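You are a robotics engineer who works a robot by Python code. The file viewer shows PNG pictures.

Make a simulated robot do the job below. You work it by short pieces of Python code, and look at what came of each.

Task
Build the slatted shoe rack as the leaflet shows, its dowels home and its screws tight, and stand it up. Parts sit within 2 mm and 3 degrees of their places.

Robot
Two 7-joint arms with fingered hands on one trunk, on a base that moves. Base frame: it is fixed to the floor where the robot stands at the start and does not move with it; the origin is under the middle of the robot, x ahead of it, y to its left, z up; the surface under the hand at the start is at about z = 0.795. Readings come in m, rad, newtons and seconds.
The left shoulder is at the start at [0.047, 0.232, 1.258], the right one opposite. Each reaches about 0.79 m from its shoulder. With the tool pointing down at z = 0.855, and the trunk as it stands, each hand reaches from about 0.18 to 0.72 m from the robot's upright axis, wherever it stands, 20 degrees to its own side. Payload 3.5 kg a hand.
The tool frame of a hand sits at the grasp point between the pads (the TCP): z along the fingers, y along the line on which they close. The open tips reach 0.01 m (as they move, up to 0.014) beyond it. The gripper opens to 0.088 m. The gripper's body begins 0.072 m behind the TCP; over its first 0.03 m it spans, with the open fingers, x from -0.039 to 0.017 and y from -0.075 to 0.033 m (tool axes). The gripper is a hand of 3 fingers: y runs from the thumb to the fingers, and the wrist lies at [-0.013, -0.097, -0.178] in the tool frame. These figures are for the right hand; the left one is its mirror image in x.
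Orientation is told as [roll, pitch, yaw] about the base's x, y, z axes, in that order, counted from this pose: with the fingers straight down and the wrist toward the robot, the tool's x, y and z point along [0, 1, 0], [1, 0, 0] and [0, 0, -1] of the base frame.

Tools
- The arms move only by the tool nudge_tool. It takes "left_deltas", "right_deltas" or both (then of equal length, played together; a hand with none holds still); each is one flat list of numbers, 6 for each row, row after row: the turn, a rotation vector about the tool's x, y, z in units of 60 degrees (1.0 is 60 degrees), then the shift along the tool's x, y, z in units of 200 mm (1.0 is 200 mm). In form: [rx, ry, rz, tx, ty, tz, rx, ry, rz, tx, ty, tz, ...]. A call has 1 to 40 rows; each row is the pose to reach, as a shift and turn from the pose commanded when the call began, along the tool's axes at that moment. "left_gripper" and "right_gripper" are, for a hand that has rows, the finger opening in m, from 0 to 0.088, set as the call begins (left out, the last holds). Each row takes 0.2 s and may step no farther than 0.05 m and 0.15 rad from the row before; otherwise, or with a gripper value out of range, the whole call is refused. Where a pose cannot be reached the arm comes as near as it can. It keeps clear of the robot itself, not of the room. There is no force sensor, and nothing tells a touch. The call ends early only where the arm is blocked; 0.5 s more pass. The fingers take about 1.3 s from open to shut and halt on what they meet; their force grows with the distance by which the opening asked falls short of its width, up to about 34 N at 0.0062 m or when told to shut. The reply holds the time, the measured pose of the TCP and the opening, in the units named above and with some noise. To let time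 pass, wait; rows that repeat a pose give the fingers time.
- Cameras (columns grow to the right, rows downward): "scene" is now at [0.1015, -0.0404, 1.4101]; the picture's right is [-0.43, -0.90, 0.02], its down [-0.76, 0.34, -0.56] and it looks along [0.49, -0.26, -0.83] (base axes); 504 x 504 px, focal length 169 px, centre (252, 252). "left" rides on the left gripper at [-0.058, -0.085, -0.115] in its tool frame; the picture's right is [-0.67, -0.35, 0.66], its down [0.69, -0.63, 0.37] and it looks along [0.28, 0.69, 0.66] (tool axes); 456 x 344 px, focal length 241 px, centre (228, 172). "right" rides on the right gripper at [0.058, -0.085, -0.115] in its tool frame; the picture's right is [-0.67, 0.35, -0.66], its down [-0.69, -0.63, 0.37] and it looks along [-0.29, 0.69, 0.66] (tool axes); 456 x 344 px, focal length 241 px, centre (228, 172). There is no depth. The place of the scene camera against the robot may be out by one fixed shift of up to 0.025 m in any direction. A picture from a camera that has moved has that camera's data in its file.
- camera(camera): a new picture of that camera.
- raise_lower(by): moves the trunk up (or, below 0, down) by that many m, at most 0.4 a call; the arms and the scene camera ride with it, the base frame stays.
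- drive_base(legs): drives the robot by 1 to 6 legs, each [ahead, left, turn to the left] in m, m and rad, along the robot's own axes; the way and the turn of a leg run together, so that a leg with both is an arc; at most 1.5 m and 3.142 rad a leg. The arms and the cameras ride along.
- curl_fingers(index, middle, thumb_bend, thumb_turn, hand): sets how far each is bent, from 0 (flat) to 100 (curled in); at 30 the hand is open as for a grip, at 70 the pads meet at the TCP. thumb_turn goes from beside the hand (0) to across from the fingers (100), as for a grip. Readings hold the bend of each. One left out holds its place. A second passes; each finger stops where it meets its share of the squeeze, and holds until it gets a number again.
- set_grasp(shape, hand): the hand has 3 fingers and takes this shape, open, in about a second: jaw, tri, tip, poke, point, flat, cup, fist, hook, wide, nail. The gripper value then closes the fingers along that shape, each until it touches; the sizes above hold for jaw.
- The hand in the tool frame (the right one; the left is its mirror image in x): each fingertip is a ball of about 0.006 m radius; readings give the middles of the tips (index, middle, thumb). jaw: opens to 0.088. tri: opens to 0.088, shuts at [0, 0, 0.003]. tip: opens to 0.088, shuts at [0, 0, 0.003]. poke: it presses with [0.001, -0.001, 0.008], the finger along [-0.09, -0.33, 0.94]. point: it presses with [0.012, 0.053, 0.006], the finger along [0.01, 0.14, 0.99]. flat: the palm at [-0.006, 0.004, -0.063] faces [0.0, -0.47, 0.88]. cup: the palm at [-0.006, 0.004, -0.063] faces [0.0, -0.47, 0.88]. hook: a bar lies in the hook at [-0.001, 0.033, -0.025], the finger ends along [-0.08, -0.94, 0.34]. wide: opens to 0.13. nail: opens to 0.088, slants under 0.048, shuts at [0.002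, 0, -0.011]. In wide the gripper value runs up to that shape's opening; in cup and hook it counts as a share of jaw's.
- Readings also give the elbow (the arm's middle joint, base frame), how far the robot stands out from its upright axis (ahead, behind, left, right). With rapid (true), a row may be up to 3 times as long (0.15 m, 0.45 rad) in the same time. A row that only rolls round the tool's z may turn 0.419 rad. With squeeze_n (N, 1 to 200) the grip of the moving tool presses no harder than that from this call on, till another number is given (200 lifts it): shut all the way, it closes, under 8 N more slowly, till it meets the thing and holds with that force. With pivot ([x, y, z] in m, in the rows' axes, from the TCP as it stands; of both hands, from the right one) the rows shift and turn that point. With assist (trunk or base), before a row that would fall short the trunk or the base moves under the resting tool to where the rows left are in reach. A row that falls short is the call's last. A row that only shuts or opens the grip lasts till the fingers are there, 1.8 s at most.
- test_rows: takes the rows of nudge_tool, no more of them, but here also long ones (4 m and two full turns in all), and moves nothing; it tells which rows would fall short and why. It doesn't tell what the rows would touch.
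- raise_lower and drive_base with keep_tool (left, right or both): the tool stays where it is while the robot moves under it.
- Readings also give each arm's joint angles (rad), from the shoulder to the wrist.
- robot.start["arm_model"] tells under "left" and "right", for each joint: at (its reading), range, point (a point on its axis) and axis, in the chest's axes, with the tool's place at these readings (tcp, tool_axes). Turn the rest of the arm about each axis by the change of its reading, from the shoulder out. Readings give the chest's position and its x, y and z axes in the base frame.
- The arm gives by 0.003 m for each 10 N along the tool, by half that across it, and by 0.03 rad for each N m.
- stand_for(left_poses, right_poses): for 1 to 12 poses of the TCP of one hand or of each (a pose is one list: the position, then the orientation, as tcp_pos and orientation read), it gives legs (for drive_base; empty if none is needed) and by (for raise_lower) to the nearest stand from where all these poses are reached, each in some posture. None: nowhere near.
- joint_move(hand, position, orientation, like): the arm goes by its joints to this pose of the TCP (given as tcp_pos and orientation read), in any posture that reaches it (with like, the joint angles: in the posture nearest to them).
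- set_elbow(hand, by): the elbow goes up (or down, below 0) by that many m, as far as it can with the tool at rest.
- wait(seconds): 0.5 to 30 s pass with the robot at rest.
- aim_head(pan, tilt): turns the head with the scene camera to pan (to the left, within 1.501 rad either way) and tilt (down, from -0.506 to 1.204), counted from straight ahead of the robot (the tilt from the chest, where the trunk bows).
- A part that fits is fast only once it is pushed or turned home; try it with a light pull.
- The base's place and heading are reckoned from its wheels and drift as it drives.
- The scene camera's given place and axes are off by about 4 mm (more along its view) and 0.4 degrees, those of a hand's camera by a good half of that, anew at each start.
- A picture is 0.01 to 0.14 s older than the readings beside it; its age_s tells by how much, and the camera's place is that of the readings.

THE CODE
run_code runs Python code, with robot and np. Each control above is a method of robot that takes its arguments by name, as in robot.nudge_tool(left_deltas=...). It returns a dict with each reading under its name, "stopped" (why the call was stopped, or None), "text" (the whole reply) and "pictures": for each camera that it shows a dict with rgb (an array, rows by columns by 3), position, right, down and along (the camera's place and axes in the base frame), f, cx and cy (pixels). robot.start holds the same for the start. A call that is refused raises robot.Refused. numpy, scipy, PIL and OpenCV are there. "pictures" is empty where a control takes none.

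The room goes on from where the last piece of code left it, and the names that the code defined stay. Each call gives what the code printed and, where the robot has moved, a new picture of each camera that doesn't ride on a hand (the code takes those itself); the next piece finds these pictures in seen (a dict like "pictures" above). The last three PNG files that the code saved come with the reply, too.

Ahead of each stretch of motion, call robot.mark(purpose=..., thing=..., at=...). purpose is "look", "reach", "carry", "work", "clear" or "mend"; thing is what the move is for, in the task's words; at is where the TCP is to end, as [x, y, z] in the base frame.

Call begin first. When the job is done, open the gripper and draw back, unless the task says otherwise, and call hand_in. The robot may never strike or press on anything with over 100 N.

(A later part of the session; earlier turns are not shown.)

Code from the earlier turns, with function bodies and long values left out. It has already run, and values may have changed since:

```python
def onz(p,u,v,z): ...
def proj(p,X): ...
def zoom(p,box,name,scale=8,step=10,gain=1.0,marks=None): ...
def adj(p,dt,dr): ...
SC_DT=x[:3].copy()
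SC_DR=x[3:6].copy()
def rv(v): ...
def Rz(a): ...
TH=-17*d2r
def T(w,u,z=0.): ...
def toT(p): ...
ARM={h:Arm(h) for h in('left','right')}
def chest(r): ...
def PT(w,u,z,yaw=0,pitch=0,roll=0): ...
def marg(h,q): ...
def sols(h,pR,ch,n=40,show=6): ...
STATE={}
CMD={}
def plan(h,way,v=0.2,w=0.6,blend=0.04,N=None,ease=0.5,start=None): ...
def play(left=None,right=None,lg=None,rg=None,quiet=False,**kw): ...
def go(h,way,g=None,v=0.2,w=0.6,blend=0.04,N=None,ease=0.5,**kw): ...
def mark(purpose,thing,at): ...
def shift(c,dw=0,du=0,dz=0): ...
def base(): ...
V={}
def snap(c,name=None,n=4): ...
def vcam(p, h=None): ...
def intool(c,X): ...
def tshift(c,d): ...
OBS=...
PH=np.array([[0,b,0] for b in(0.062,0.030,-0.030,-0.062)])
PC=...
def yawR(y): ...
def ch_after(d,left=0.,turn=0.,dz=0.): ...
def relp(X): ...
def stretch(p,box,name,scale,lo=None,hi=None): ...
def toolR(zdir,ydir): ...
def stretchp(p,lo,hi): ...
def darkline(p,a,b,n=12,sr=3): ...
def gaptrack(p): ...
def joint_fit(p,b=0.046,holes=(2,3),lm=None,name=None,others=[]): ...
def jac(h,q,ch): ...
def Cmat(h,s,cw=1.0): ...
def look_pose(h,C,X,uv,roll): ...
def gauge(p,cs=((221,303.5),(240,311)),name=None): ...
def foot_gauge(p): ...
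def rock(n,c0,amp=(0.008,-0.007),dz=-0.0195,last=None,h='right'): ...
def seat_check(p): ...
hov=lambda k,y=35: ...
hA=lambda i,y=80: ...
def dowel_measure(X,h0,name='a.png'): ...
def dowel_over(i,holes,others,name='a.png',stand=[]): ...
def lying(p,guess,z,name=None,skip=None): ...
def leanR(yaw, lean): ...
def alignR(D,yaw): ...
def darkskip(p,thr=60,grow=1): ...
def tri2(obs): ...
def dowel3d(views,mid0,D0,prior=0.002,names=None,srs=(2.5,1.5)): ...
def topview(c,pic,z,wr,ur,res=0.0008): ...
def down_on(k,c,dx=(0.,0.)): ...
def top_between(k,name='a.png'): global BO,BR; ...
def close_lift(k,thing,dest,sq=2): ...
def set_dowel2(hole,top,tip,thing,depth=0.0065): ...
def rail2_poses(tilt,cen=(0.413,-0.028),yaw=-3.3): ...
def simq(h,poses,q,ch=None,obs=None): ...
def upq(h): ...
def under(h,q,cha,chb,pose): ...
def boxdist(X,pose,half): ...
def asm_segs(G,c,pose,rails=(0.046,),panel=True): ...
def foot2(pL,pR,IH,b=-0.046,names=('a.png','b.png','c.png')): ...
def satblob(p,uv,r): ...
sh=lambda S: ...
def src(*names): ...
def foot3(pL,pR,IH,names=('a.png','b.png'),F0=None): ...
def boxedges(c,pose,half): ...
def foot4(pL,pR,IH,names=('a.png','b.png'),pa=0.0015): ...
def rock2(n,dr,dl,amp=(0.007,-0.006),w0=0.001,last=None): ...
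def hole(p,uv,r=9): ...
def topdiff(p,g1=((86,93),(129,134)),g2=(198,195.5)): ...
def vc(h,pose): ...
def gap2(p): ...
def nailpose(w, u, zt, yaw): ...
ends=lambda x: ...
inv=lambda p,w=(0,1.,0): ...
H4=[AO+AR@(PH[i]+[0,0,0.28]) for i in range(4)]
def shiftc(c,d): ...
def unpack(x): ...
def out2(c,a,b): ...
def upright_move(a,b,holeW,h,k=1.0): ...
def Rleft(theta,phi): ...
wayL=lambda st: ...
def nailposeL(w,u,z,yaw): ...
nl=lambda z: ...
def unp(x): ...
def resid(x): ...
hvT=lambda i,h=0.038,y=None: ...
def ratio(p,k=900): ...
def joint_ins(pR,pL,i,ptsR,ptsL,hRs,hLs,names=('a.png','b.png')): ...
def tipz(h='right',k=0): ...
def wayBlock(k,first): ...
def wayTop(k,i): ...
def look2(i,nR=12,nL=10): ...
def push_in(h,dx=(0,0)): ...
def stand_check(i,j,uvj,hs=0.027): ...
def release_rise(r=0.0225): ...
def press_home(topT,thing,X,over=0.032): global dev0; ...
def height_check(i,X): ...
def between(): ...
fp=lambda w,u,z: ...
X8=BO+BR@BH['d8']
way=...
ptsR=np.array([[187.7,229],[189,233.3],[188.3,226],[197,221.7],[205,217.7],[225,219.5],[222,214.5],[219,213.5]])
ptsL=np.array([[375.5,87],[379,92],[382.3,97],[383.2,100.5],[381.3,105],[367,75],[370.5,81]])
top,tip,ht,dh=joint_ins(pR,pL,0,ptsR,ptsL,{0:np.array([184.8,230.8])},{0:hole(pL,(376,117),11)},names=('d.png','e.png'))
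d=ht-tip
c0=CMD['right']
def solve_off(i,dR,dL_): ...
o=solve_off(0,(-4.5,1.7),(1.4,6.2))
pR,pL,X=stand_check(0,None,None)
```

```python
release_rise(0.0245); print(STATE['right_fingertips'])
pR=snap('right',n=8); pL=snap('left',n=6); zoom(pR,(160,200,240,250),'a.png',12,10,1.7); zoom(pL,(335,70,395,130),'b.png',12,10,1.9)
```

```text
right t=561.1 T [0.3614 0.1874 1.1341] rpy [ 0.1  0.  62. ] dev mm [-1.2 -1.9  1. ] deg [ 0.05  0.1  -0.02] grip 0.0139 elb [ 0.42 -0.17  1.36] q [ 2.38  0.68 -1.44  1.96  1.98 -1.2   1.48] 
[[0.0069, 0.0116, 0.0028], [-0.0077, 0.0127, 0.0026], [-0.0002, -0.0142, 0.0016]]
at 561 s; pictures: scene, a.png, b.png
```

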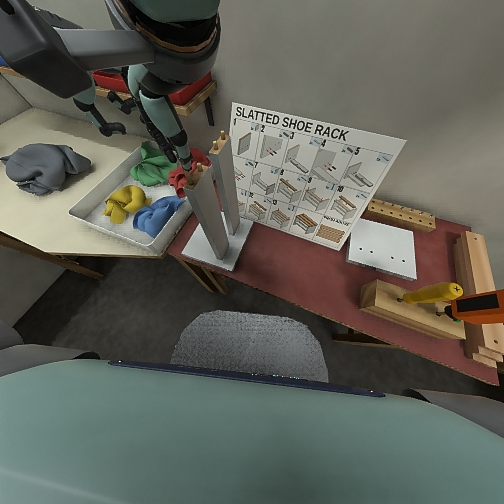

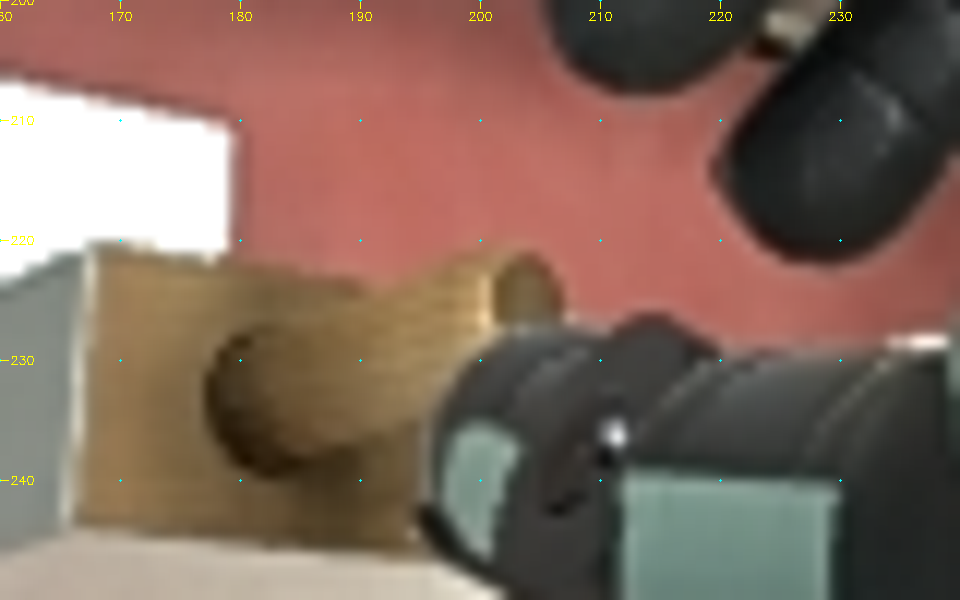

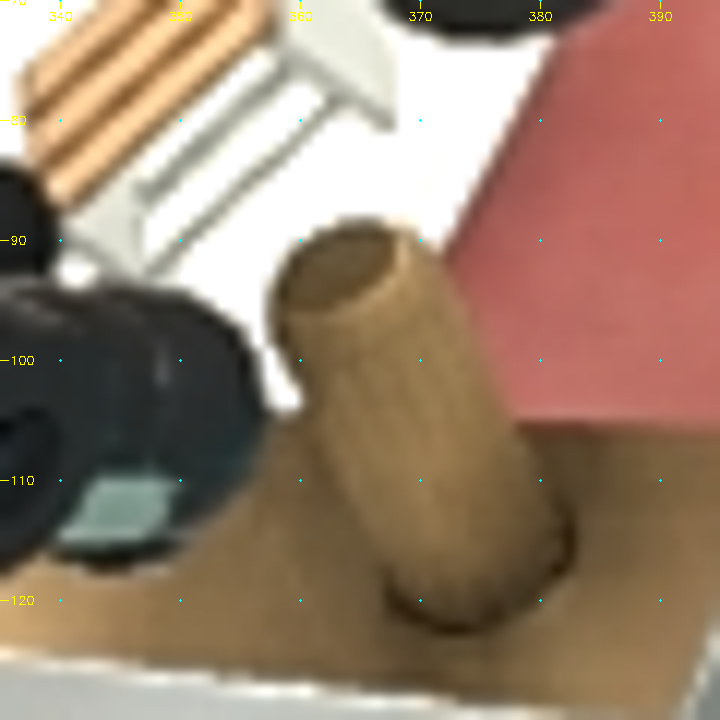

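```python
cR_=vcam(pR); Xt=onz(cR_,203.9,225.3,1.0917+0.027); X=onz(cR_,182,233.8,1.0917); topT=intool(cR_,Xt); print((topT*1e3).round(1),toT(Xt-X))
press_home(topT,'dowel (press it home in the near rail)',X)
pR,pL=height_check(0,X)
```

```text
[-0.7 -0.  15.4] [0.00065558 0.00063063 0.027     ]
right t=563.8 T [0.3644 0.1749 1.1103] rpy [ 0.7 -1.5 61.8] dev mm [ 0.2 -1.1 16.1] deg [ 1.66 -0.04 -0.19] grip 0.0142 elb [ 0.43 -0.18  1.34] q [ 2.34  0.71 -1.46  2.06  1.85 -1.16  1.56] 
force ~50 N [0.0059, 0.0093, 0.0017]
tip over rail top 17.2
right t=565.3 T [0.3569 0.1652 1.1347] rpy [ 0.1  0.  62. ] dev mm [-1.7 -0.2  0.5] deg [ 0.03  0.05 -0.02] grip 0.0143 elb [ 0.42 -0.2   1.36] q [ 2.39  0.75 -1.43  2.05  1.98 -1.2   1.5 ]
at 565 s; pictures: scene, a.png, b.png
```

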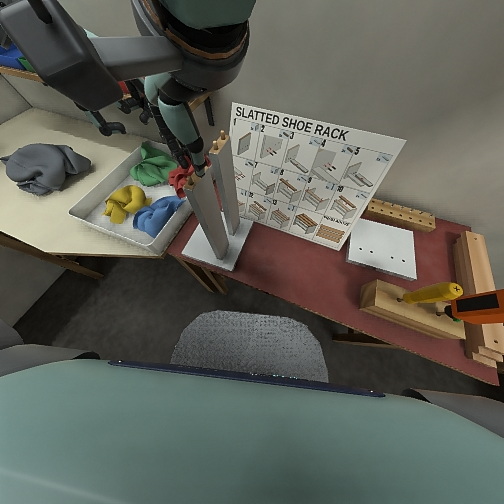

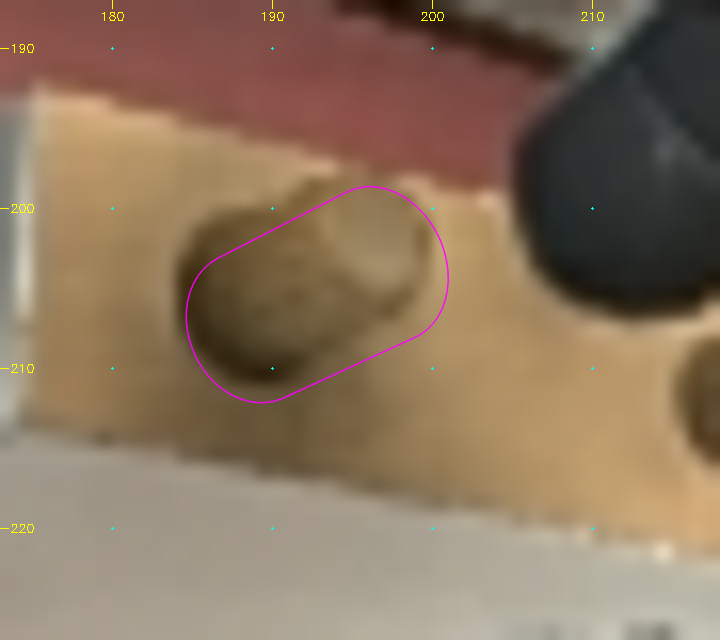

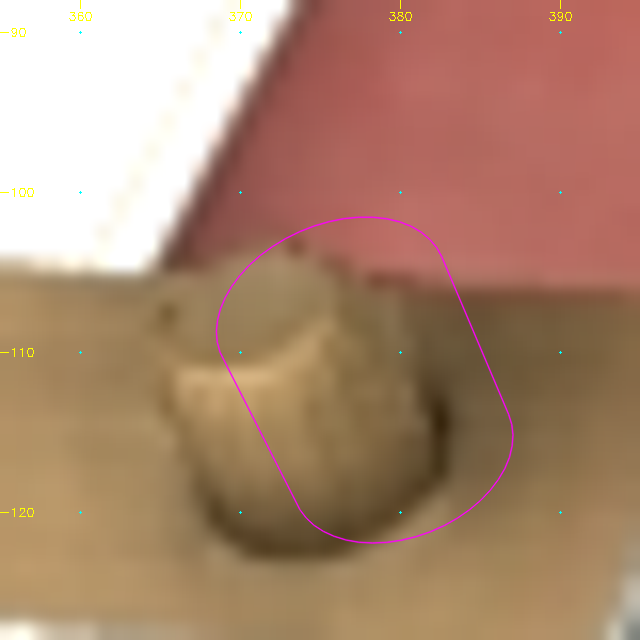

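```python
r=robot.camera(camera='scene')
print(r['text'][:3000])
from PIL import Image
p=r['pictures']['scene']
Image.fromarray(p['rgb']).resize((1008,1008),Image.LANCZOS).save('s.png')
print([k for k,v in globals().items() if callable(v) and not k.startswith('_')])
```

```text
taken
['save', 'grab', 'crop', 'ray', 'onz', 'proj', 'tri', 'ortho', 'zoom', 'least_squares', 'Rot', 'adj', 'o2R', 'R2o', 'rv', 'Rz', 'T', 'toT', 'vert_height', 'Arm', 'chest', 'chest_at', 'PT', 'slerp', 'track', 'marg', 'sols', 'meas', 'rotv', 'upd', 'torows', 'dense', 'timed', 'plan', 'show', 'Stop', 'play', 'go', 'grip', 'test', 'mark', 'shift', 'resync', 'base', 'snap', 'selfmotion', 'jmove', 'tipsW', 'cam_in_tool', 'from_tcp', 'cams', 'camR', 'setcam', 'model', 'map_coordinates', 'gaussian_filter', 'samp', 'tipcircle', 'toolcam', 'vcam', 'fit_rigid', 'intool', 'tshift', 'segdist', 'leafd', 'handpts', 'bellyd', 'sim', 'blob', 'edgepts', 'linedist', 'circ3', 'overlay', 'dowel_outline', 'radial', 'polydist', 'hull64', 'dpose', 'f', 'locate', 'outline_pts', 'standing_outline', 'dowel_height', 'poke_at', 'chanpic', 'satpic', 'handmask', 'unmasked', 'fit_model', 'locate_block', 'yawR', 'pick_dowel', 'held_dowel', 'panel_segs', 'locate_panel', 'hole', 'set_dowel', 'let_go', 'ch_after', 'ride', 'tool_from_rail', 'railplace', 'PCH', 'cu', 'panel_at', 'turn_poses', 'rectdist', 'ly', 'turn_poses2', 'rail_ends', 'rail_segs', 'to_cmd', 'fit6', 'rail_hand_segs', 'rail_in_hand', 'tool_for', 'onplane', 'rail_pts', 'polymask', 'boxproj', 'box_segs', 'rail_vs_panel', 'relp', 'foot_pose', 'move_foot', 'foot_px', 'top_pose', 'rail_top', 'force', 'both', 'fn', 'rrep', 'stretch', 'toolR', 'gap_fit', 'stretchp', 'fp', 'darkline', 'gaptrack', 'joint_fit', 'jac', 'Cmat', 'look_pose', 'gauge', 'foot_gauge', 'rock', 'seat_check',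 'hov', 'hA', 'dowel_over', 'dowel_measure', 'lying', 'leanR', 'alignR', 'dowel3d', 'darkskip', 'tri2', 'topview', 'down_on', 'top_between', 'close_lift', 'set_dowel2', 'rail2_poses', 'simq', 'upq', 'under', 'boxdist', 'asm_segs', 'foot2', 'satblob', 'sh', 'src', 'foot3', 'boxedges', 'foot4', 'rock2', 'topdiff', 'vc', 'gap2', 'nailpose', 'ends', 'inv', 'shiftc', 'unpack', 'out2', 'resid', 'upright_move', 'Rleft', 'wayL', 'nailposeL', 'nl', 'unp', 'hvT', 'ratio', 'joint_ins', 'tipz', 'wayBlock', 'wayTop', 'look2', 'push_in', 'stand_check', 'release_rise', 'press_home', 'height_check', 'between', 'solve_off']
at 565 s; pictures: s.png
```

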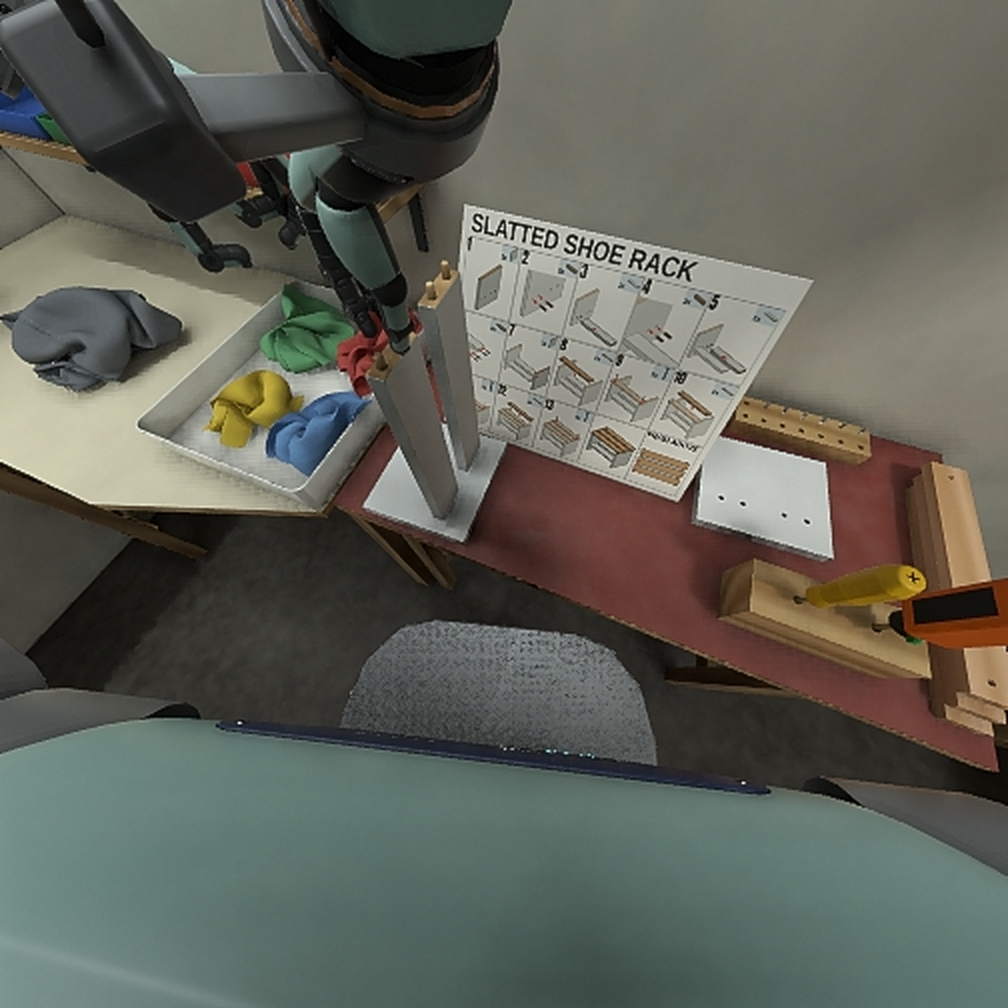

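```python
p0=robot.start['pictures']
for k in p0: print(k,toT(p0[k]['position']).round(3))
Image.fromarray(p0['scene']['rgb']).resize((1008,1008),Image.LANCZOS).save('a.png')
Image.fromarray(p0['right']['rgb']).resize((1368,1032),Image.LANCZOS).save('b.png')
for k,v in V.items():
    try:
        uv=proj(v,T(0.42,-0.33,0.9)); z=(T(0.42,-0.33,0.9)-np.array(v['position']))@np.array(v['along'])
        if z>0 and 0<uv[0]<456 and 0<uv[1]<344: print(k,toT(v['position']).round(2),uv.round(0),round(z,2))
    except Exception as e: print(k,e)
print(SC_DT,SC_DR); base()
for h in ARM: print(h,ARM[h].lim.round(2).tolist())
```

```text
scene [ 0.109 -0.009  1.41 ]
right [ 0.347 -0.234  1.191]
left [0.393 0.01  1.242]
R0 [ 0.35 -0.23  1.19] [132. 322.] 0.25
L13 [0.28 0.28 1.08] [417. 249.] 0.5
L14 [0.28 0.28 1.06] [420. 244.] 0.49
L15 [0.28 0.28 1.06] [421. 245.] 0.49
L16 [0.28 0.28 1.06] [421. 245.] 0.49
L17 [0.28 0.28 1.05] [422. 245.] 0.49
L18 [0.28 0.28 1.05] [423. 244.] 0.49
L19 [0.28 0.29 1.05] [422. 245.] 0.49
L20 [0.28 0.29 1.05] [423. 245.] 0.49
[-0.01474599 -0.01101562 -0.00995768] [-0.00360274  0.00527076 -0.00360905]
base T [ 0.0559 -0.0218] head 16.89 chest [ 0.0781 -0.0157  1.1333] [ 0.987 -0.003 -0.159] out [0.449, 0.264, 0.568, 0.327] trunk [-0.211, 0.243]
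left [[-1.15, 2.97], [-0.4, 2.57], [-2.57, 2.57], [0.03, 2.51], [-2.86, 2.86], [-2.86, 2.86], [-3.0, 3.0]]
right [[-1.15, 2.97], [-0.4, 2.57], [-2.57, 2.57], [0.03, 2.51], [-2.86, 2.86], [-2.86, 2.86], [-3.0, 3.0]]
at 565 s; pictures: a.png, b.png
```

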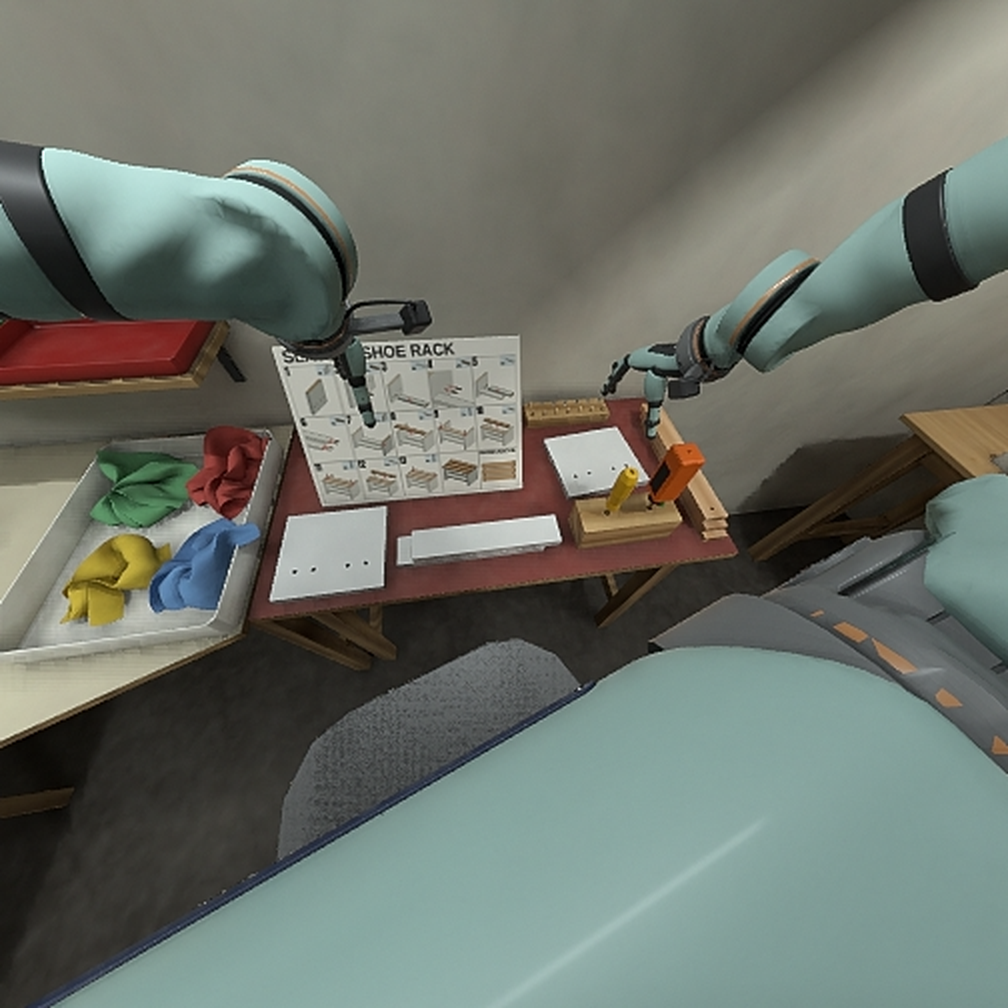

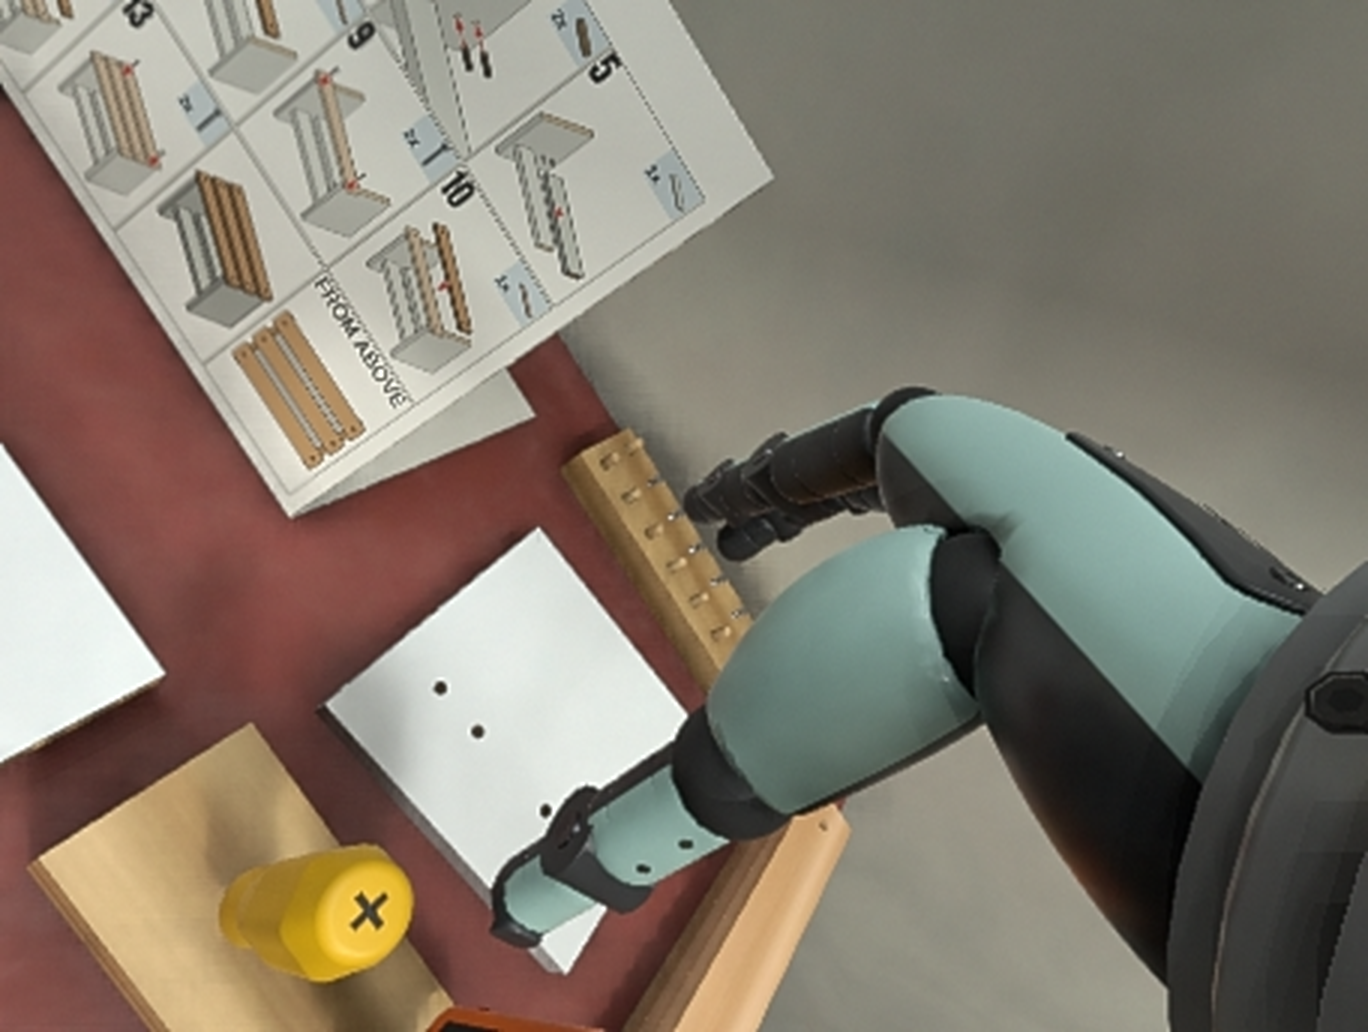

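```python
s0=adj(p0['scene'],SC_DT,SC_DR)
for z in (0.7,0.75,0.8): print(z,toT(onz(s0,903/2,415/2,z)).round(3),toT(onz(s0,970/2,477/2,z)).round(3))
print('leg',toT(onz(s0,752/2,560/2,0)).round(3),'table leg',toT(onz(s0,600/2,622/2,0)).round(3),toT(onz(s0,362/2,665/2,0)).round(3))
print('base front',toT(onz(s0,515/2,640/2,0.3)).round(3))
S=snap('scene','S5',6); Sa=adj(S,SC_DT,SC_DR)
zoom(S,(340,190,504,390),'a.png',6,10,1.2)
r0=vcam(V['R0']) if 'tcp' in V['R0'] else p0['right']
for nm,uv,z in [('blk far-left',(250/3,724/3),0.855),('blk near-left',(38/3,862/3),0.855),('blk far',(452/3,1003/3),0.855),('yellow top',(366/3,910/3),0.99)]: print(nm,toT(onz(p0['right'],*uv,z)).round(3))
zoom(p0['scene'],(270,190,380,290),'b.png',9,10,1.2)
```

```text
0.7 [ 0.727 -1.421  0.7  ] [ 0.477 -1.407  0.7  ]
0.75 [ 0.682 -1.321  0.75 ] [ 0.45  -1.308  0.75 ]
0.8 [ 0.637 -1.221  0.8  ] [ 0.423 -1.21   0.8  ]
leg [ 0.561 -1.286  0.   ] table leg [ 0.392 -0.505  0.   ] [0.367 0.43  0.   ]
base front [ 0.314 -0.124  0.3  ]
Traceback (most recent call last):
  File "code313", line 7, in <module>
    r0=vcam(V['R0']) if 'tcp' in V['R0'] else p0['right']
       ~~~~^^^^^^^^^
  File "code27", line 5, in vcam
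    h=h or p['cam']; t,Rt=p['tcp']; Rg=camR(p)@MOUNT[h][1].T; Rt=slerp(Rt,Rg,0.5)
           ~^^^^^^^
KeyError: 'cam'
at 565 s; pictures: a.png
```

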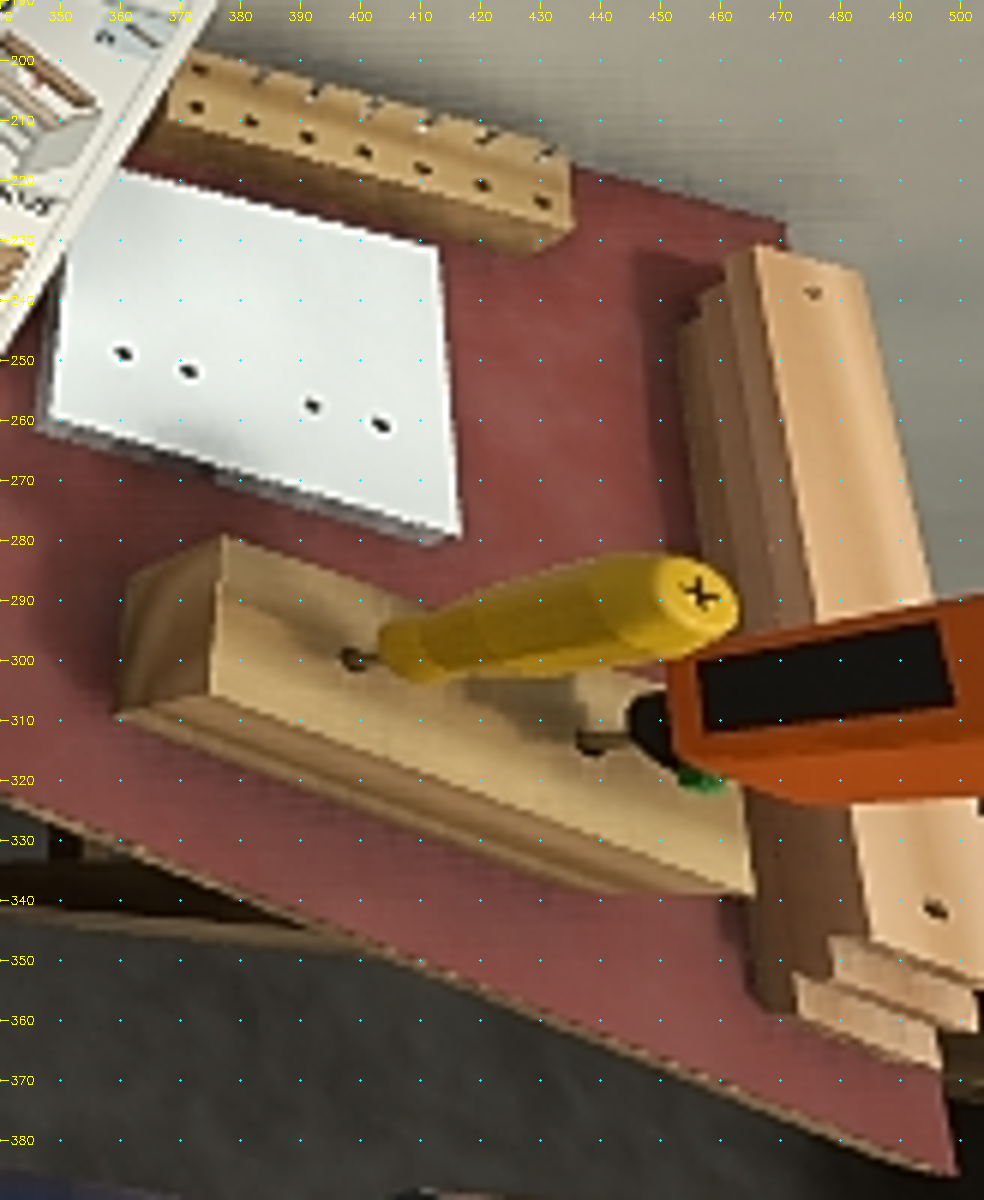

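```python
for nm,uv,z in [('blk far-left',(250/3,724/3),0.855),('blk near-left',(38/3,862/3),0.855),('blk far',(452/3,1003/3),0.855),('yellow top',(366/3,910/3),0.99)]: print(nm,toT(onz(p0['right'],*uv,z)).round(3))
for nm,uv,z in [('blk far-left',(377.3,279.3),0.855),('blk near-left',(375,305.7),0.855),('blk near-right',(465.5,339),0.855),('blk far',(411,291),0.855),('blk far',(450,304),0.855),('blk near-left foot',(359,309.5),0.7955),('blk far-left foot',(361,287),0.7955),('ytop',(456.6,288.7),0.99),('yhole',(399,300),0.855),('ohole',(438.5,313.5),0.855),
   ('B nl',(348.7,259.5),0.8135),('B nr',(416.8,279),0.8135),('B fr',(413,231),0.8135),('dblk foot',(428,232.5),0.7955),('dblk top',(435,228),0.8238)]: print(nm,toT(onz(Sa,*uv,z)).round(3))
for uv in [(360.5,249),(371.5,252),(392,257.5),(403.5,261)]:
    h_=hole(S,uv,4); print('hole',h_.round(1),toT(onz(Sa,*h_,0.8135)).round(4))
print(PH,PC)
zoom(p0['scene'],(270,190,380,290),'b.png',9,10,1.2)
```

```text
blk far-left [ 0.438 -0.231  0.855]
blk near-left [ 0.366 -0.232  0.855]
blk far [ 0.439 -0.374  0.855]
yellow top [ 0.399 -0.285  0.99 ]
blk far-left [ 0.435 -0.231  0.855]
blk near-left [ 0.364 -0.232  0.855]
blk near-right [ 0.364 -0.423  0.855]
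blk far [ 0.435 -0.312  0.855]
blk far [ 0.436 -0.399  0.855]
blk near-left foot [ 0.36  -0.226  0.796]
blk far-left foot [ 0.427 -0.224  0.796]
ytop [ 0.393 -0.281  0.99 ]
yhole [ 0.4   -0.285  0.855]
ohole [ 0.401 -0.372  0.855]
B nl [ 0.491 -0.171  0.814]
B nr [ 0.501 -0.359  0.814]
B fr [ 0.672 -0.35   0.814]
dblk foot [ 0.702 -0.41   0.796]
dblk top [ 0.7   -0.407  0.824]
hole [360.7 248.9] [ 0.5411 -0.2003  0.8135]
hole [371.6 251.9] [ 0.5427 -0.2325  0.8135]
hole [392.3 257.7] [ 0.5455 -0.2917  0.8135]
hole [403.6 260.8] [ 0.5475 -0.3232  0.8135]
[[ 0.     0.062  0.   ]
 [ 0.     0.03   0.   ]
 [ 0.    -0.03   0.   ]
 [ 0.    -0.062  0.   ]] {'nl': array([-0.0487,  0.095 ,  0.    ]), 'nr': array([-0.0487, -0.095 ,  0.    ]), 'fl': array([0.1213, 0.095 , 0.    ]), 'fr': array([ 0.1213, -0.095 ,  0.    ])}
at 565 s; pictures: b.png
```

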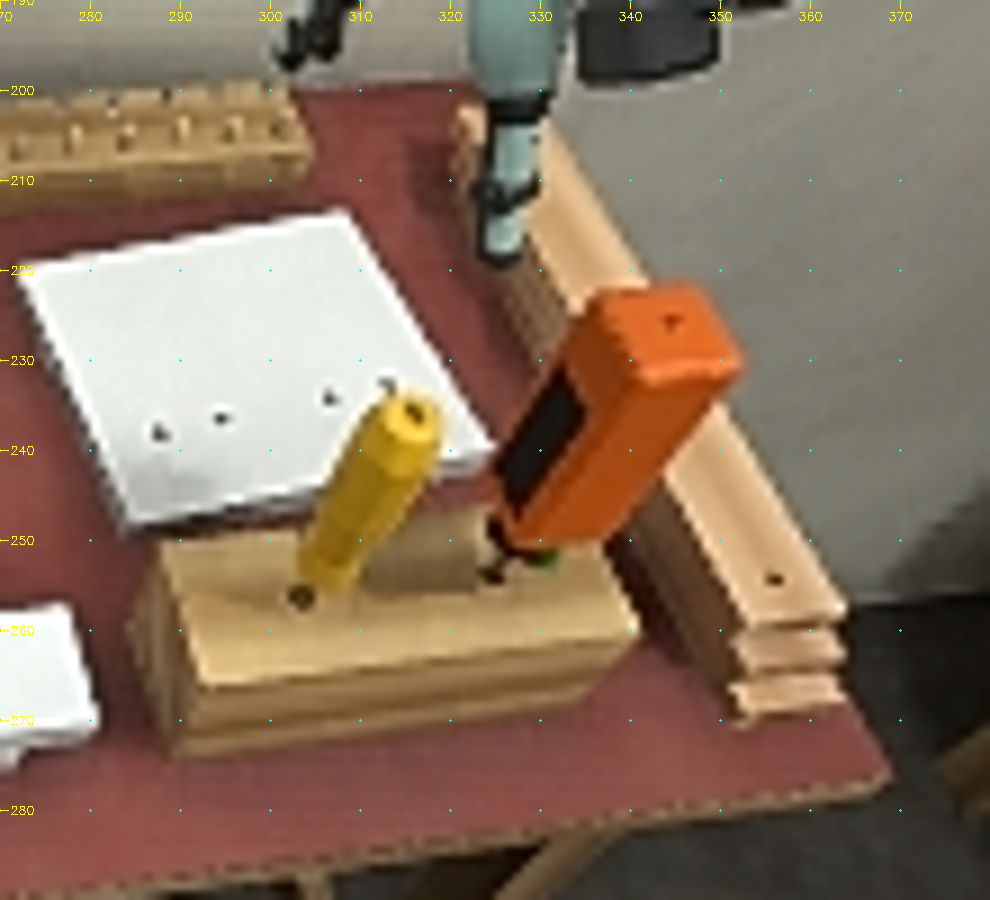

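```python
def ftip(w,u,z,tau=15,yaw=2,y=0.0495):
    Rm=PT(0,0,0,yaw,tau)[1]; return (T(w,u,z)-Rm@np.array([0,y,0.003]),Rm)
def arcB(th,wb=0.437,h=0.0085,pre=0.):
    # ball centre on the far edge of B, tilted th about its near edge against the block face at wb
    t=np.radians(th); piv=np.array([wb+0.018*np.sin(t),0.7955]); hh=h-0.006*t
    e=np.array([np.cos(t),np.sin(t)]); n=np.array([-np.sin(t),np.cos(t)])
    return piv+e*(0.176-pre)+n*hh
OBS['yellow']=(T(0.400,-0.285,0.85),T(0.400,-0.285,0.975),0.016); OBS['orange']=(T(0.401,-0.372,0.85),T(0.401,-0.372,0.995),0.028)
qL=np.array(STATE['left_joint angles']); qR=np.array(STATE['right_joint angles'])
def chT(w,u,head,dz=0.):
    b=STATE['robot x, y, heading']; d=Rz(-b[2])@(T(w,u,0)-np.array([b[0],b[1],0])); turn=np.radians(head)+TH-b[2]
    return ch_after(d[0],d[1],turn,dz),(d[0],d[1],turn)
def rel(ch1,pose,ch0_=None):
    ch0_=ch0_ or chest(STATE); M=ch1[1]@ch0_[1].T; return (ch1[0]+M@(pose[0]-ch0_[0]),M@pose[1])
obs2={k:OBS[k] for k in ('yellow','orange','rail1','rail1b','rail2','rail2b','r1top','r2top')}
for bw,bu,hd in [(0.05,-0.18,0),(0.05,-0.22,0),(0.05,-0.27,0),(0.05,-0.2,-10),(0.03,-0.25,-10),(0.055,-0.32,5)]:
    ch1,leg=chT(bw,bu,hd)
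    st=rel(ch1,PT(0.42,0.22,1.20,-10))
    q=ARM['left'].ik(*PT(0.42,0.22,1.20,-10),chest(STATE),qL)[0]
    print(bw,bu,hd,np.round(leg,3),'start',toT(st[0]).round(3))
    for nm,way in [('reach',[PT(0.50,-0.20,1.10,0,5),ftip(0.66,-0.25,0.90),ftip(0.68,-0.25,0.804)]),('pull+arc',[ftip(a[0],-0.25,a[1]) for a in [arcB(t) for t in range(0,91,10)]]),('pinch',[PT(0.446,-0.245,0.975),PT(0.446,-0.245,0.92),PT(0.446,-0.2,1.0)])]:
        P=plan('left',way,start=st,v=0.1); q,w_,el=simq('left',P,q,ch1,obs2); st=way[-1]
        print('   ',nm,q.round(2),el,{k:v for k,v in w_.items() if k in('e','m') or v<0.06})
```

```text
0.05 -0.18 0 [-0.052 -0.15  -0.295] start [ 0.469 -0.054  1.2  ]
    reach [ 1.73  0.15 -1.76  0.89  1.79 -1.19  1.57] [ 0.42 -0.03  1.12] {'e': 0.0, 'm': 0.415, 'leaf': 0.056}
    pull+arc [ 2.31  0.47 -1.72  1.97  2.03 -1.37  2.37] [0.38 0.01 1.32] {'e': 0.0, 'm': 0.547, 'yellow': 0.006, 'leaf': 0.057}
    pinch [ 2.39  0.6  -1.83  2.17  1.73 -1.38  2.52] [0.37 0.05 1.34] {'e': 0.0, 'm': 0.343, 'yellow': 0.007, 'orange': 0.052}
0.05 -0.22 0 [-0.063 -0.188 -0.295] start [ 0.469 -0.094  1.2  ]
    reach [ 1.72  0.3  -1.76  1.07  1.72 -1.18  1.62] [ 0.43 -0.02  1.13] {'e': 0.0, 'm': 0.409, 'leaf': 0.056}
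    pull+arc [ 2.28  0.59 -1.72  2.1   1.98 -1.38  2.39] [0.39 0.01 1.32] {'e': 0.0, 'm': 0.416, 'yellow': 0.006, 'leaf': 0.057}
    pinch [ 2.34  0.73 -1.84  2.28  1.68 -1.41  2.52] [0.37 0.05 1.34] {'e': 0.0, 'm': 0.23, 'yellow': 0.007, 'orange': 0.052}
0.05 -0.27 0 [-0.078 -0.236 -0.295] start [ 0.469 -0.144  1.2  ]
    reach [ 1.69  0.46 -1.75  1.23  1.65 -1.16  1.63] [ 0.44 -0.03  1.13] {'e': 0.0, 'm': 0.393, 'leaf': 0.056}
    pull+arc [ 2.24  0.76 -1.73  2.24  1.93 -1.4   2.37] [0.38 0.01 1.31] {'e': 0.0, 'm': 0.274, 'yellow': 0.006, 'leaf': 0.057}
    pinch [ 2.28  0.92 -1.84  2.4   1.61 -1.45  2.47] [0.36 0.06 1.32] {'e': 0.0, 'm': 0.109, 'yellow': 0.007, 'orange': 0.052}
0.05 -0.2 -10 [-0.057 -0.169 -0.469] start [ 0.484 -0.149  1.2  ]
    reach [ 1.71  0.53 -1.79  1.3   1.66 -1.19  1.82] [ 0.47 -0.01  1.14] {'e': 0.0, 'm': 0.377, 'leaf': 0.055}
    pull+arc [ 2.27  0.7  -1.75  2.19  2.   -1.44  2.54] [0.42 0.   1.32] {'e': 0.0, 'm': 0.322, 'yellow': 0.006, 'leaf': 0.057}
    pinch [ 2.35  0.84 -1.88  2.38  1.73 -1.5   2.67] [0.41 0.04 1.34] {'e': 0.0, 'm': 0.131, 'yellow': 0.007, 'orange': 0.052}
0.03 -0.25 -10 [-0.091 -0.211 -0.469] start [ 0.464 -0.199  1.2  ]
    reach [ 1.67  0.65 -1.77  1.34  1.63 -1.16  1.72] [ 0.45 -0.02  1.14] {'e': 0.0, 'm': 0.365, 'leaf': 0.056}
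    pull+arc [ 2.21  0.89 -1.77  2.29  1.94 -1.46  2.46] [0.41 0.01 1.31] {'e': 0.0, 'm': 0.225, 'yellow': 0.006, 'leaf': 0.057}
    pinch [ 2.26  1.06 -1.88  2.46  1.65 -1.54  2.55] [0.39 0.06 1.32] {'e': 0.0, 'm': 0.056, 'yellow': 0.007, 'orange': 0.052}
0.055 -0.32 5 [-0.087 -0.285 -0.207] start [ 0.461 -0.158  1.2  ]
    reach [ 1.68  0.47 -1.73  1.24  1.64 -1.14  1.53] [ 0.42 -0.04  1.13] {'e': 0.0, 'm': 0.395, 'leaf': 0.055}
    pull+arc [ 2.2   0.84 -1.72  2.3   1.88 -1.39  2.27] [0.36 0.02 1.31] {'e': 0.0, 'm': 0.218, 'yellow': 0.006, 'leaf': 0.057}
    pinch [ 2.21  1.03 -1.81  2.44  1.55 -1.41  2.31] [0.33 0.07 1.31] {'e': 0.0, 'm': 0.078, 'yellow': 0.007, 'orange': 0.052}
at 565 s; pictures: none, as the robot has not moved
```

```python
def RB(yaw,up): # hand down at yaw, then pitched so that the fingers' side goes up
    return yawR(yaw)@rv([-np.radians(up),0,0])
Rf=RB(-90,90); print(toT(Rf.T).round(2))
for bw,bu,hd in [(0.056,-0.022,17),(0.05,0.03,10),(0.05,0.1,0),(0.03,0.15,10),(0.05,0.05,25)]:
    ch1,leg=chT(bw,bu,hd); print(bw,bu,hd)
    sols('left',(T(0.425,0.265,1.105),Rf),ch1,n=30,show=4)
```

```text
[[ 1.  0.  0.]
 [ 0. -0.  1.]
 [ 0. -1. -0.]]
0.056 -0.022 17
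   q [ 0.7   0.89 -0.42  1.58 -0.4   1.58  1.13] marg 0.93 elb [0.15 0.47 0.98] wr [0.44 0.44 1.01]
   q [ 0.97  1.16 -0.96  1.6  -0.05  1.71  0.72] marg 0.92 elb [0.16 0.51 1.06] wr [0.44 0.44 1.01]
   q [ 1.08  1.2  -1.15  1.6  -2.03 -1.77 -1.44] marg 0.84 elb [0.17 0.51 1.09] wr [0.44 0.44 1.01]
0.05 0.03 10
   q [ 0.48  0.58  0.01  1.78 -0.79  1.45  1.5 ] marg 0.73 elb [0.17 0.45 0.9 ] wr [0.44 0.44 1.01]
   q [ 0.57  1.   -0.41  1.79 -0.24  1.39  1.04] marg 0.72 elb [0.16 0.53 0.98] wr [0.44 0.44 1.01]
   q [ 0.99  1.32 -1.12  1.81  0.14  1.61  0.51] marg 0.70 elb [0.19 0.56 1.1 ] wr [0.44 0.44 1.01]
   q [ 1.12  1.35 -1.3   1.81 -1.94 -1.68 -1.71] marg 0.70 elb [0.2  0.56 1.12] wr [0.44 0.44 1.01]
0.05 0.1 0
   q [ 0.28  0.66  0.03  2.03 -0.66  1.18  1.46] marg 0.48 elb [0.19 0.52 0.89] wr [0.44 0.44 1.01]
   q [ 0.66  1.41 -0.82  2.06 -2.11 -1.36 -1.93] marg 0.46 elb [0.23 0.62 1.09] wr [0.44 0.44 1.01]
   q [ 0.37  0.18  0.35  2.04  2.76 -1.53 -0.44] marg 0.10 elb [0.21 0.39 0.84] wr [0.44 0.44 1.01]
   q [-1.13  2.5   0.63  1.93 -1.25 -2.15 -1.96] marg 0.02 elb [0.3  0.54 1.24] wr [0.44 0.44 1.01]
0.03 0.15 10
   q [ 0.66  0.66 -0.45  1.85 -0.45  1.05  1.24] marg 0.66 elb [0.2  0.58 0.93] wr [0.44 0.44 1.01]
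   q [ 1.09  1.05 -1.14  1.87  0.3   1.22  0.5 ] marg 0.64 elb [0.23 0.64 1.06] wr [0.44 0.44 1.01]
   q [ 1.16  1.08 -1.24  1.87 -2.08 -1.27 -2.01] marg 0.64 elb [0.24 0.64 1.08] wr [0.44 0.44 1.01]
   q [ 0.55  0.08  0.05  1.84  2.64 -1.46 -0.59] marg 0.23 elb [0.19 0.43 0.86] wr [0.44 0.44 1.01]
0.05 0.05 25
   q [ 0.84  0.56 -0.5   1.55 -0.57  1.43  1.25] marg 0.96 elb [0.16 0.49 0.95] wr [0.44 0.44 1.01]
   q [ 1.16  0.86 -1.1   1.56 -0.    1.51  0.75] marg 0.95 elb [0.17 0.55 1.05] wr [0.44 0.44 1.01]
   q [ 1.36  0.92 -1.41  1.57 -1.99 -1.64 -1.63] marg 0.87 elb [0.19 0.55 1.09] wr [0.44 0.44 1.01]
   q [ 0.75  0.02  0.11  1.54  2.84 -1.81 -0.4 ] marg 0.02 elb [0.19 0.36 0.89] wr [0.44 0.44 1.01]
at 565 s; pictures: none, as the robot has not moved
```

```python
ch1,leg1=chT(0.05,-0.19,0)
q=ARM['left'].ik(*PT(0.42,0.22,1.20,-10),chest(STATE),qL)[0]; st=rel(ch1,PT(0.42,0.22,1.20,-10))
for way in [[PT(0.50,-0.20,1.10,0,5),ftip(0.66,-0.25,0.90),ftip(0.68,-0.25,0.804)],[ftip(a[0],-0.25,a[1]) for a in [arcB(t) for t in range(0,91,10)]],[PT(0.446,-0.245,0.975),PT(0.446,-0.245,0.92),PT(0.446,-0.24,1.0)]]:
    q,w_,el=simq('left',plan('left',way,start=st,v=0.1),q,ch1,obs2); st=way[-1]
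qP=q.copy(); stP=st; print(qP.round(2))
def trk(h,poses,q,ch,every=3,null=0):
    for i,(p_,Rm) in enumerate(poses):
        c_=ch[i] if isinstance(ch,list) else ch
        q,e=ARM[h].ik(p_,Rm,c_,q,null=null); P_=ARM[h].fk(q,c_)[2]
        if i%every==0 or i==len(poses)-1: print('  ',i,toT(p_).round(3),'e%.3f'%e,q.round(2),'m%.2f'%marg(h,q),'elb',toT(P_[3]).round(2),'wr',toT(P_[5]).round(2))
    return q
way=[(T(0.44,-0.15,1.08),RB(-45,0)),(T(0.44,-0.05,1.15),RB(-80,30)),(T(0.43,0.05,1.17),RB(-90,70)),(T(0.425,0.1,1.17),RB(-90,90))]
q=trk('left',plan('left',way,start=stP,v=0.15),qP,ch1,2,0.1)
```

```text
[ 2.38  0.51 -1.8   2.08  1.78 -1.4   2.52]
   0 [ 0.446 -0.237  1.002] e0.000 [ 2.31  0.54 -1.73  2.09  1.77 -1.49  2.51] m0.42 elb [0.38 0.03 1.32] wr [ 0.35 -0.22  1.18]
   2 [ 0.444 -0.217  1.02 ] e0.000 [ 2.17  0.7  -1.58  2.19  1.71 -1.55  2.31] m0.32 elb [0.4  0.08 1.3 ] wr [ 0.35 -0.19  1.2 ]
   4 [ 0.443 -0.19   1.044] e0.000 [ 2.03  0.88 -1.41  2.27  1.7  -1.51  1.96] m0.24 elb [0.39 0.14 1.27] wr [ 0.36 -0.14  1.22]
   6 [ 0.441 -0.163  1.068] e0.000 [ 1.9   1.05 -1.24  2.31  1.77 -1.41  1.54] m0.21 elb [0.37 0.19 1.25] wr [ 0.37 -0.09  1.25]
   8 [ 0.44  -0.134  1.091] e0.000 [ 1.74  1.23 -1.05  2.33  1.86 -1.25  1.11] m0.18 elb [0.34 0.25 1.23] wr [ 0.38 -0.04  1.26]
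   10 [ 0.44  -0.104  1.112] e0.000 [ 1.51  1.4  -0.84  2.33  2.   -1.03  0.64] m0.18 elb [0.3  0.29 1.2 ] wr [0.39 0.02 1.26]
   12 [ 0.44  -0.075  1.132] e0.000 [ 1.2   1.48 -0.54  2.26  2.32 -0.94  0.12] m0.25 elb [0.27 0.32 1.17] wr [0.41 0.08 1.26]
   14 [ 0.439 -0.044  1.149] e0.000 [ 0.81  1.35 -0.11  2.16  2.56 -1.1  -0.17] m0.30 elb [0.25 0.32 1.11] wr [0.42 0.13 1.25]
   16 [ 0.436 -0.011  1.158] e0.000 [ 0.61  1.05  0.19  2.09  2.66 -1.34 -0.18] m0.21 elb [0.25 0.3  1.01] wr [0.43 0.18 1.21]
   18 [0.433 0.022 1.164] e0.000 [ 0.56  0.79  0.38  2.02  2.77 -1.53 -0.15] m0.10 elb [0.26 0.26 0.95] wr [0.44 0.22 1.17]
   20 [0.43  0.055 1.169] e0.003 [ 0.59  0.52  0.57  1.95  2.84 -1.73 -0.03] m0.02 elb [0.27 0.19 0.91] wr [0.44 0.25 1.13]
   22 [0.426 0.087 1.17 ] e0.019 [ 0.68  0.27  0.81  1.9   2.84 -1.92  0.16] m0.02 elb [0.29 0.13 0.89] wr [0.44 0.27 1.09]
   24 [0.425 0.1   1.17 ] e0.026 [ 0.71  0.2   0.89  1.88  2.84 -1.95  0.2 ] m0.02 elb [0.3  0.11 0.89] wr [0.44 0.28 1.07]
at 565 s; pictures: none, as the robot has not moved
```

```python
for nm,pz in [('far edge',ftip(0.68,-0.25,0.804)),('pinch',PT(0.446,-0.245,0.92))]:
    print(nm); o_=sols('left',pz,ch1,n=40,show=6)
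qa=ARM['left'].ik(*PT(0.50,-0.20,1.10,0,5),ch1,np.array([2.2,0.5,-1.7,1.8,-0.4,1.4,0.3]))[0]; print(qa.round(2))
q=qa; st=PT(0.50,-0.20,1.10,0,5)
for way in [[ftip(0.66,-0.25,0.90),ftip(0.68,-0.25,0.804)],[ftip(a[0],-0.25,a[1]) for a in [arcB(t) for t in range(0,91,10)]],[PT(0.446,-0.245,0.975),PT(0.446,-0.245,0.92),PT(0.446,-0.24,1.0)]]:
    q,w_,el=simq('left',plan('left',way,start=st,v=0.1),q,ch1,obs2); st=way[-1]; print(q.round(2),el,{k:v for k,v in w_.items() if k in('e','m') or v<0.06})
qP2=q.copy()
way=[(T(0.44,-0.15,1.08),RB(-45,0)),(T(0.44,-0.05,1.15),RB(-80,30)),(T(0.43,0.05,1.17),RB(-90,70)),(T(0.425,0.1,1.17),RB(-90,90))]
q=trk('left',plan('left',way,start=stP,v=0.15),qP2,ch1,2,0.1)
```

```text
far edge
   q [ 1.78  0.18 -1.87  0.93 -1.89  1.11 -2.18] marg 0.58 elb [ 0.43 -0.03  1.13] wr [ 0.59 -0.24  1.02]
   q [ 1.42  0.15 -1.12  0.93  1.31 -1.58  1.57] marg 0.55 elb [ 0.41 -0.01  1.04] wr [ 0.59 -0.24  1.02]
   q [ 1.22 -0.04 -0.59  0.92  0.87 -1.8   1.42] marg 0.37 elb [ 0.38 -0.04  0.99] wr [ 0.59 -0.24  1.02]
   q [ 1.16 -0.14 -0.37  0.92  2.65  1.83 -2.98] marg 0.02 elb [ 0.37 -0.06  0.98] wr [ 0.59 -0.24  1.02]
pinch
   q [ 2.29  0.34 -1.93  2.04 -2.32  1.32 -1.2 ] marg 0.47 elb [ 0.39 -0.03  1.3 ] wr [ 0.35 -0.23  1.1 ]
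   q [ 1.92  0.43 -1.62  2.05  1.6  -1.81  2.69] marg 0.31 elb [0.43 0.02 1.2 ] wr [ 0.35 -0.23  1.1 ]
   q [ 1.41  0.34 -1.19  2.04  2.83  2.51 -2.38] marg 0.03 elb [0.42 0.04 1.05] wr [ 0.35 -0.23  1.1 ]
   q [ 0.56 -0.38 -0.64  2.01  1.45  2.65  2.52] marg 0.02 elb [ 0.22 -0.09  0.88] wr [ 0.35 -0.23  1.1 ]
[ 2.3   0.77 -1.59  1.89 -2.02  1.59 -2.  ]
[ 1.71  0.2  -1.73  0.94 -2.06  1.21 -2.22] [ 0.43 -0.02  1.12] {'e': 0.0, 'm': 0.597, 'leaf': 0.056}
[ 2.15  0.51 -1.57  2.   -2.07  1.58 -1.62] [0.41 0.03 1.28] {'e': 0.0, 'm': 0.512, 'yellow': 0.006, 'leaf': 0.057}
[ 2.25  0.53 -1.67  2.08 -2.29  1.58 -1.52] [0.39 0.03 1.31] {'e': 0.0, 'm': 0.435, 'yellow': 0.005, 'orange': 0.053}
   0 [ 0.446 -0.237  1.002] e0.000 [ 2.29  0.54 -1.71  2.09 -2.26  1.52 -1.51] m0.42 elb [0.39 0.03 1.32] wr [ 0.35 -0.22  1.18]
   2 [ 0.444 -0.217  1.02 ] e0.000 [ 2.31  0.69 -1.72  2.19 -2.24  1.38 -1.63] m0.32 elb [0.38 0.07 1.33] wr [ 0.35 -0.19  1.2 ]
   4 [ 0.443 -0.19   1.044] e0.000 [ 2.27  0.89 -1.66  2.27 -2.18  1.24 -1.9 ] m0.24 elb [0.37 0.13 1.32] wr [ 0.36 -0.14  1.22]
   6 [ 0.441 -0.163  1.068] e0.000 [ 2.2   1.09 -1.57  2.31 -2.03  1.12 -2.26] m0.20 elb [0.35 0.19 1.31] wr [ 0.37 -0.09  1.25]
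   8 [ 0.44  -0.134  1.091] e0.000 [ 2.07  1.3  -1.44  2.34 -1.83  0.98 -2.63] m0.17 elb [0.32 0.24 1.28] wr [ 0.38 -0.04  1.26]
   10 [ 0.44  -0.104  1.112] e0.017 [ 1.83  1.49 -1.22  2.34 -1.55  0.82 -2.98] m0.02 elb [0.28 0.29 1.25] wr [0.39 0.02 1.26]
   12 [ 0.44  -0.075  1.132] e0.154 [ 1.05  1.28 -0.29  2.24 -1.57  1.2  -2.98] m0.02 elb [0.29 0.3  1.12] wr [0.41 0.08 1.26]
   14 [ 0.439 -0.044  1.149] e0.257 [ 0.84  1.01  0.06  2.12 -1.57  1.48 -2.98] m0.02 elb [0.3  0.28 1.04] wr [0.43 0.13 1.25]
   16 [ 0.436 -0.011  1.158] e0.318 [ 0.74  0.79  0.3   2.03 -1.57  1.65 -2.98] m0.02 elb [0.3  0.24 0.98] wr [0.44 0.18 1.22]
   18 [0.433 0.022 1.164] e0.359 [ 0.72  0.59  0.48  1.94 -1.57  1.8  -2.98] m0.02 elb [0.3  0.2  0.94] wr [0.46 0.23 1.18]
   20 [0.43  0.055 1.169] e0.382 [ 0.73  0.42  0.65  1.86 -1.57  1.92 -2.98] m0.02 elb [0.31 0.16 0.92] wr [0.46 0.26 1.14]
   22 [0.426 0.087 1.17 ] e0.386 [ 0.76  0.27  0.83  1.81 -1.57  1.98 -2.98] m0.02 elb [0.31 0.12 0.91] wr [0.46 0.28 1.1 ]
   24 [0.425 0.1   1.17 ] e0.383 [ 0.78  0.21  0.9   1.79 -1.57  2.   -2.98] m0.02 elb [0.32 0.11 0.9 ] wr [0.46 0.28 1.08]
at 565 s; pictures: none, as the robot has not moved
```

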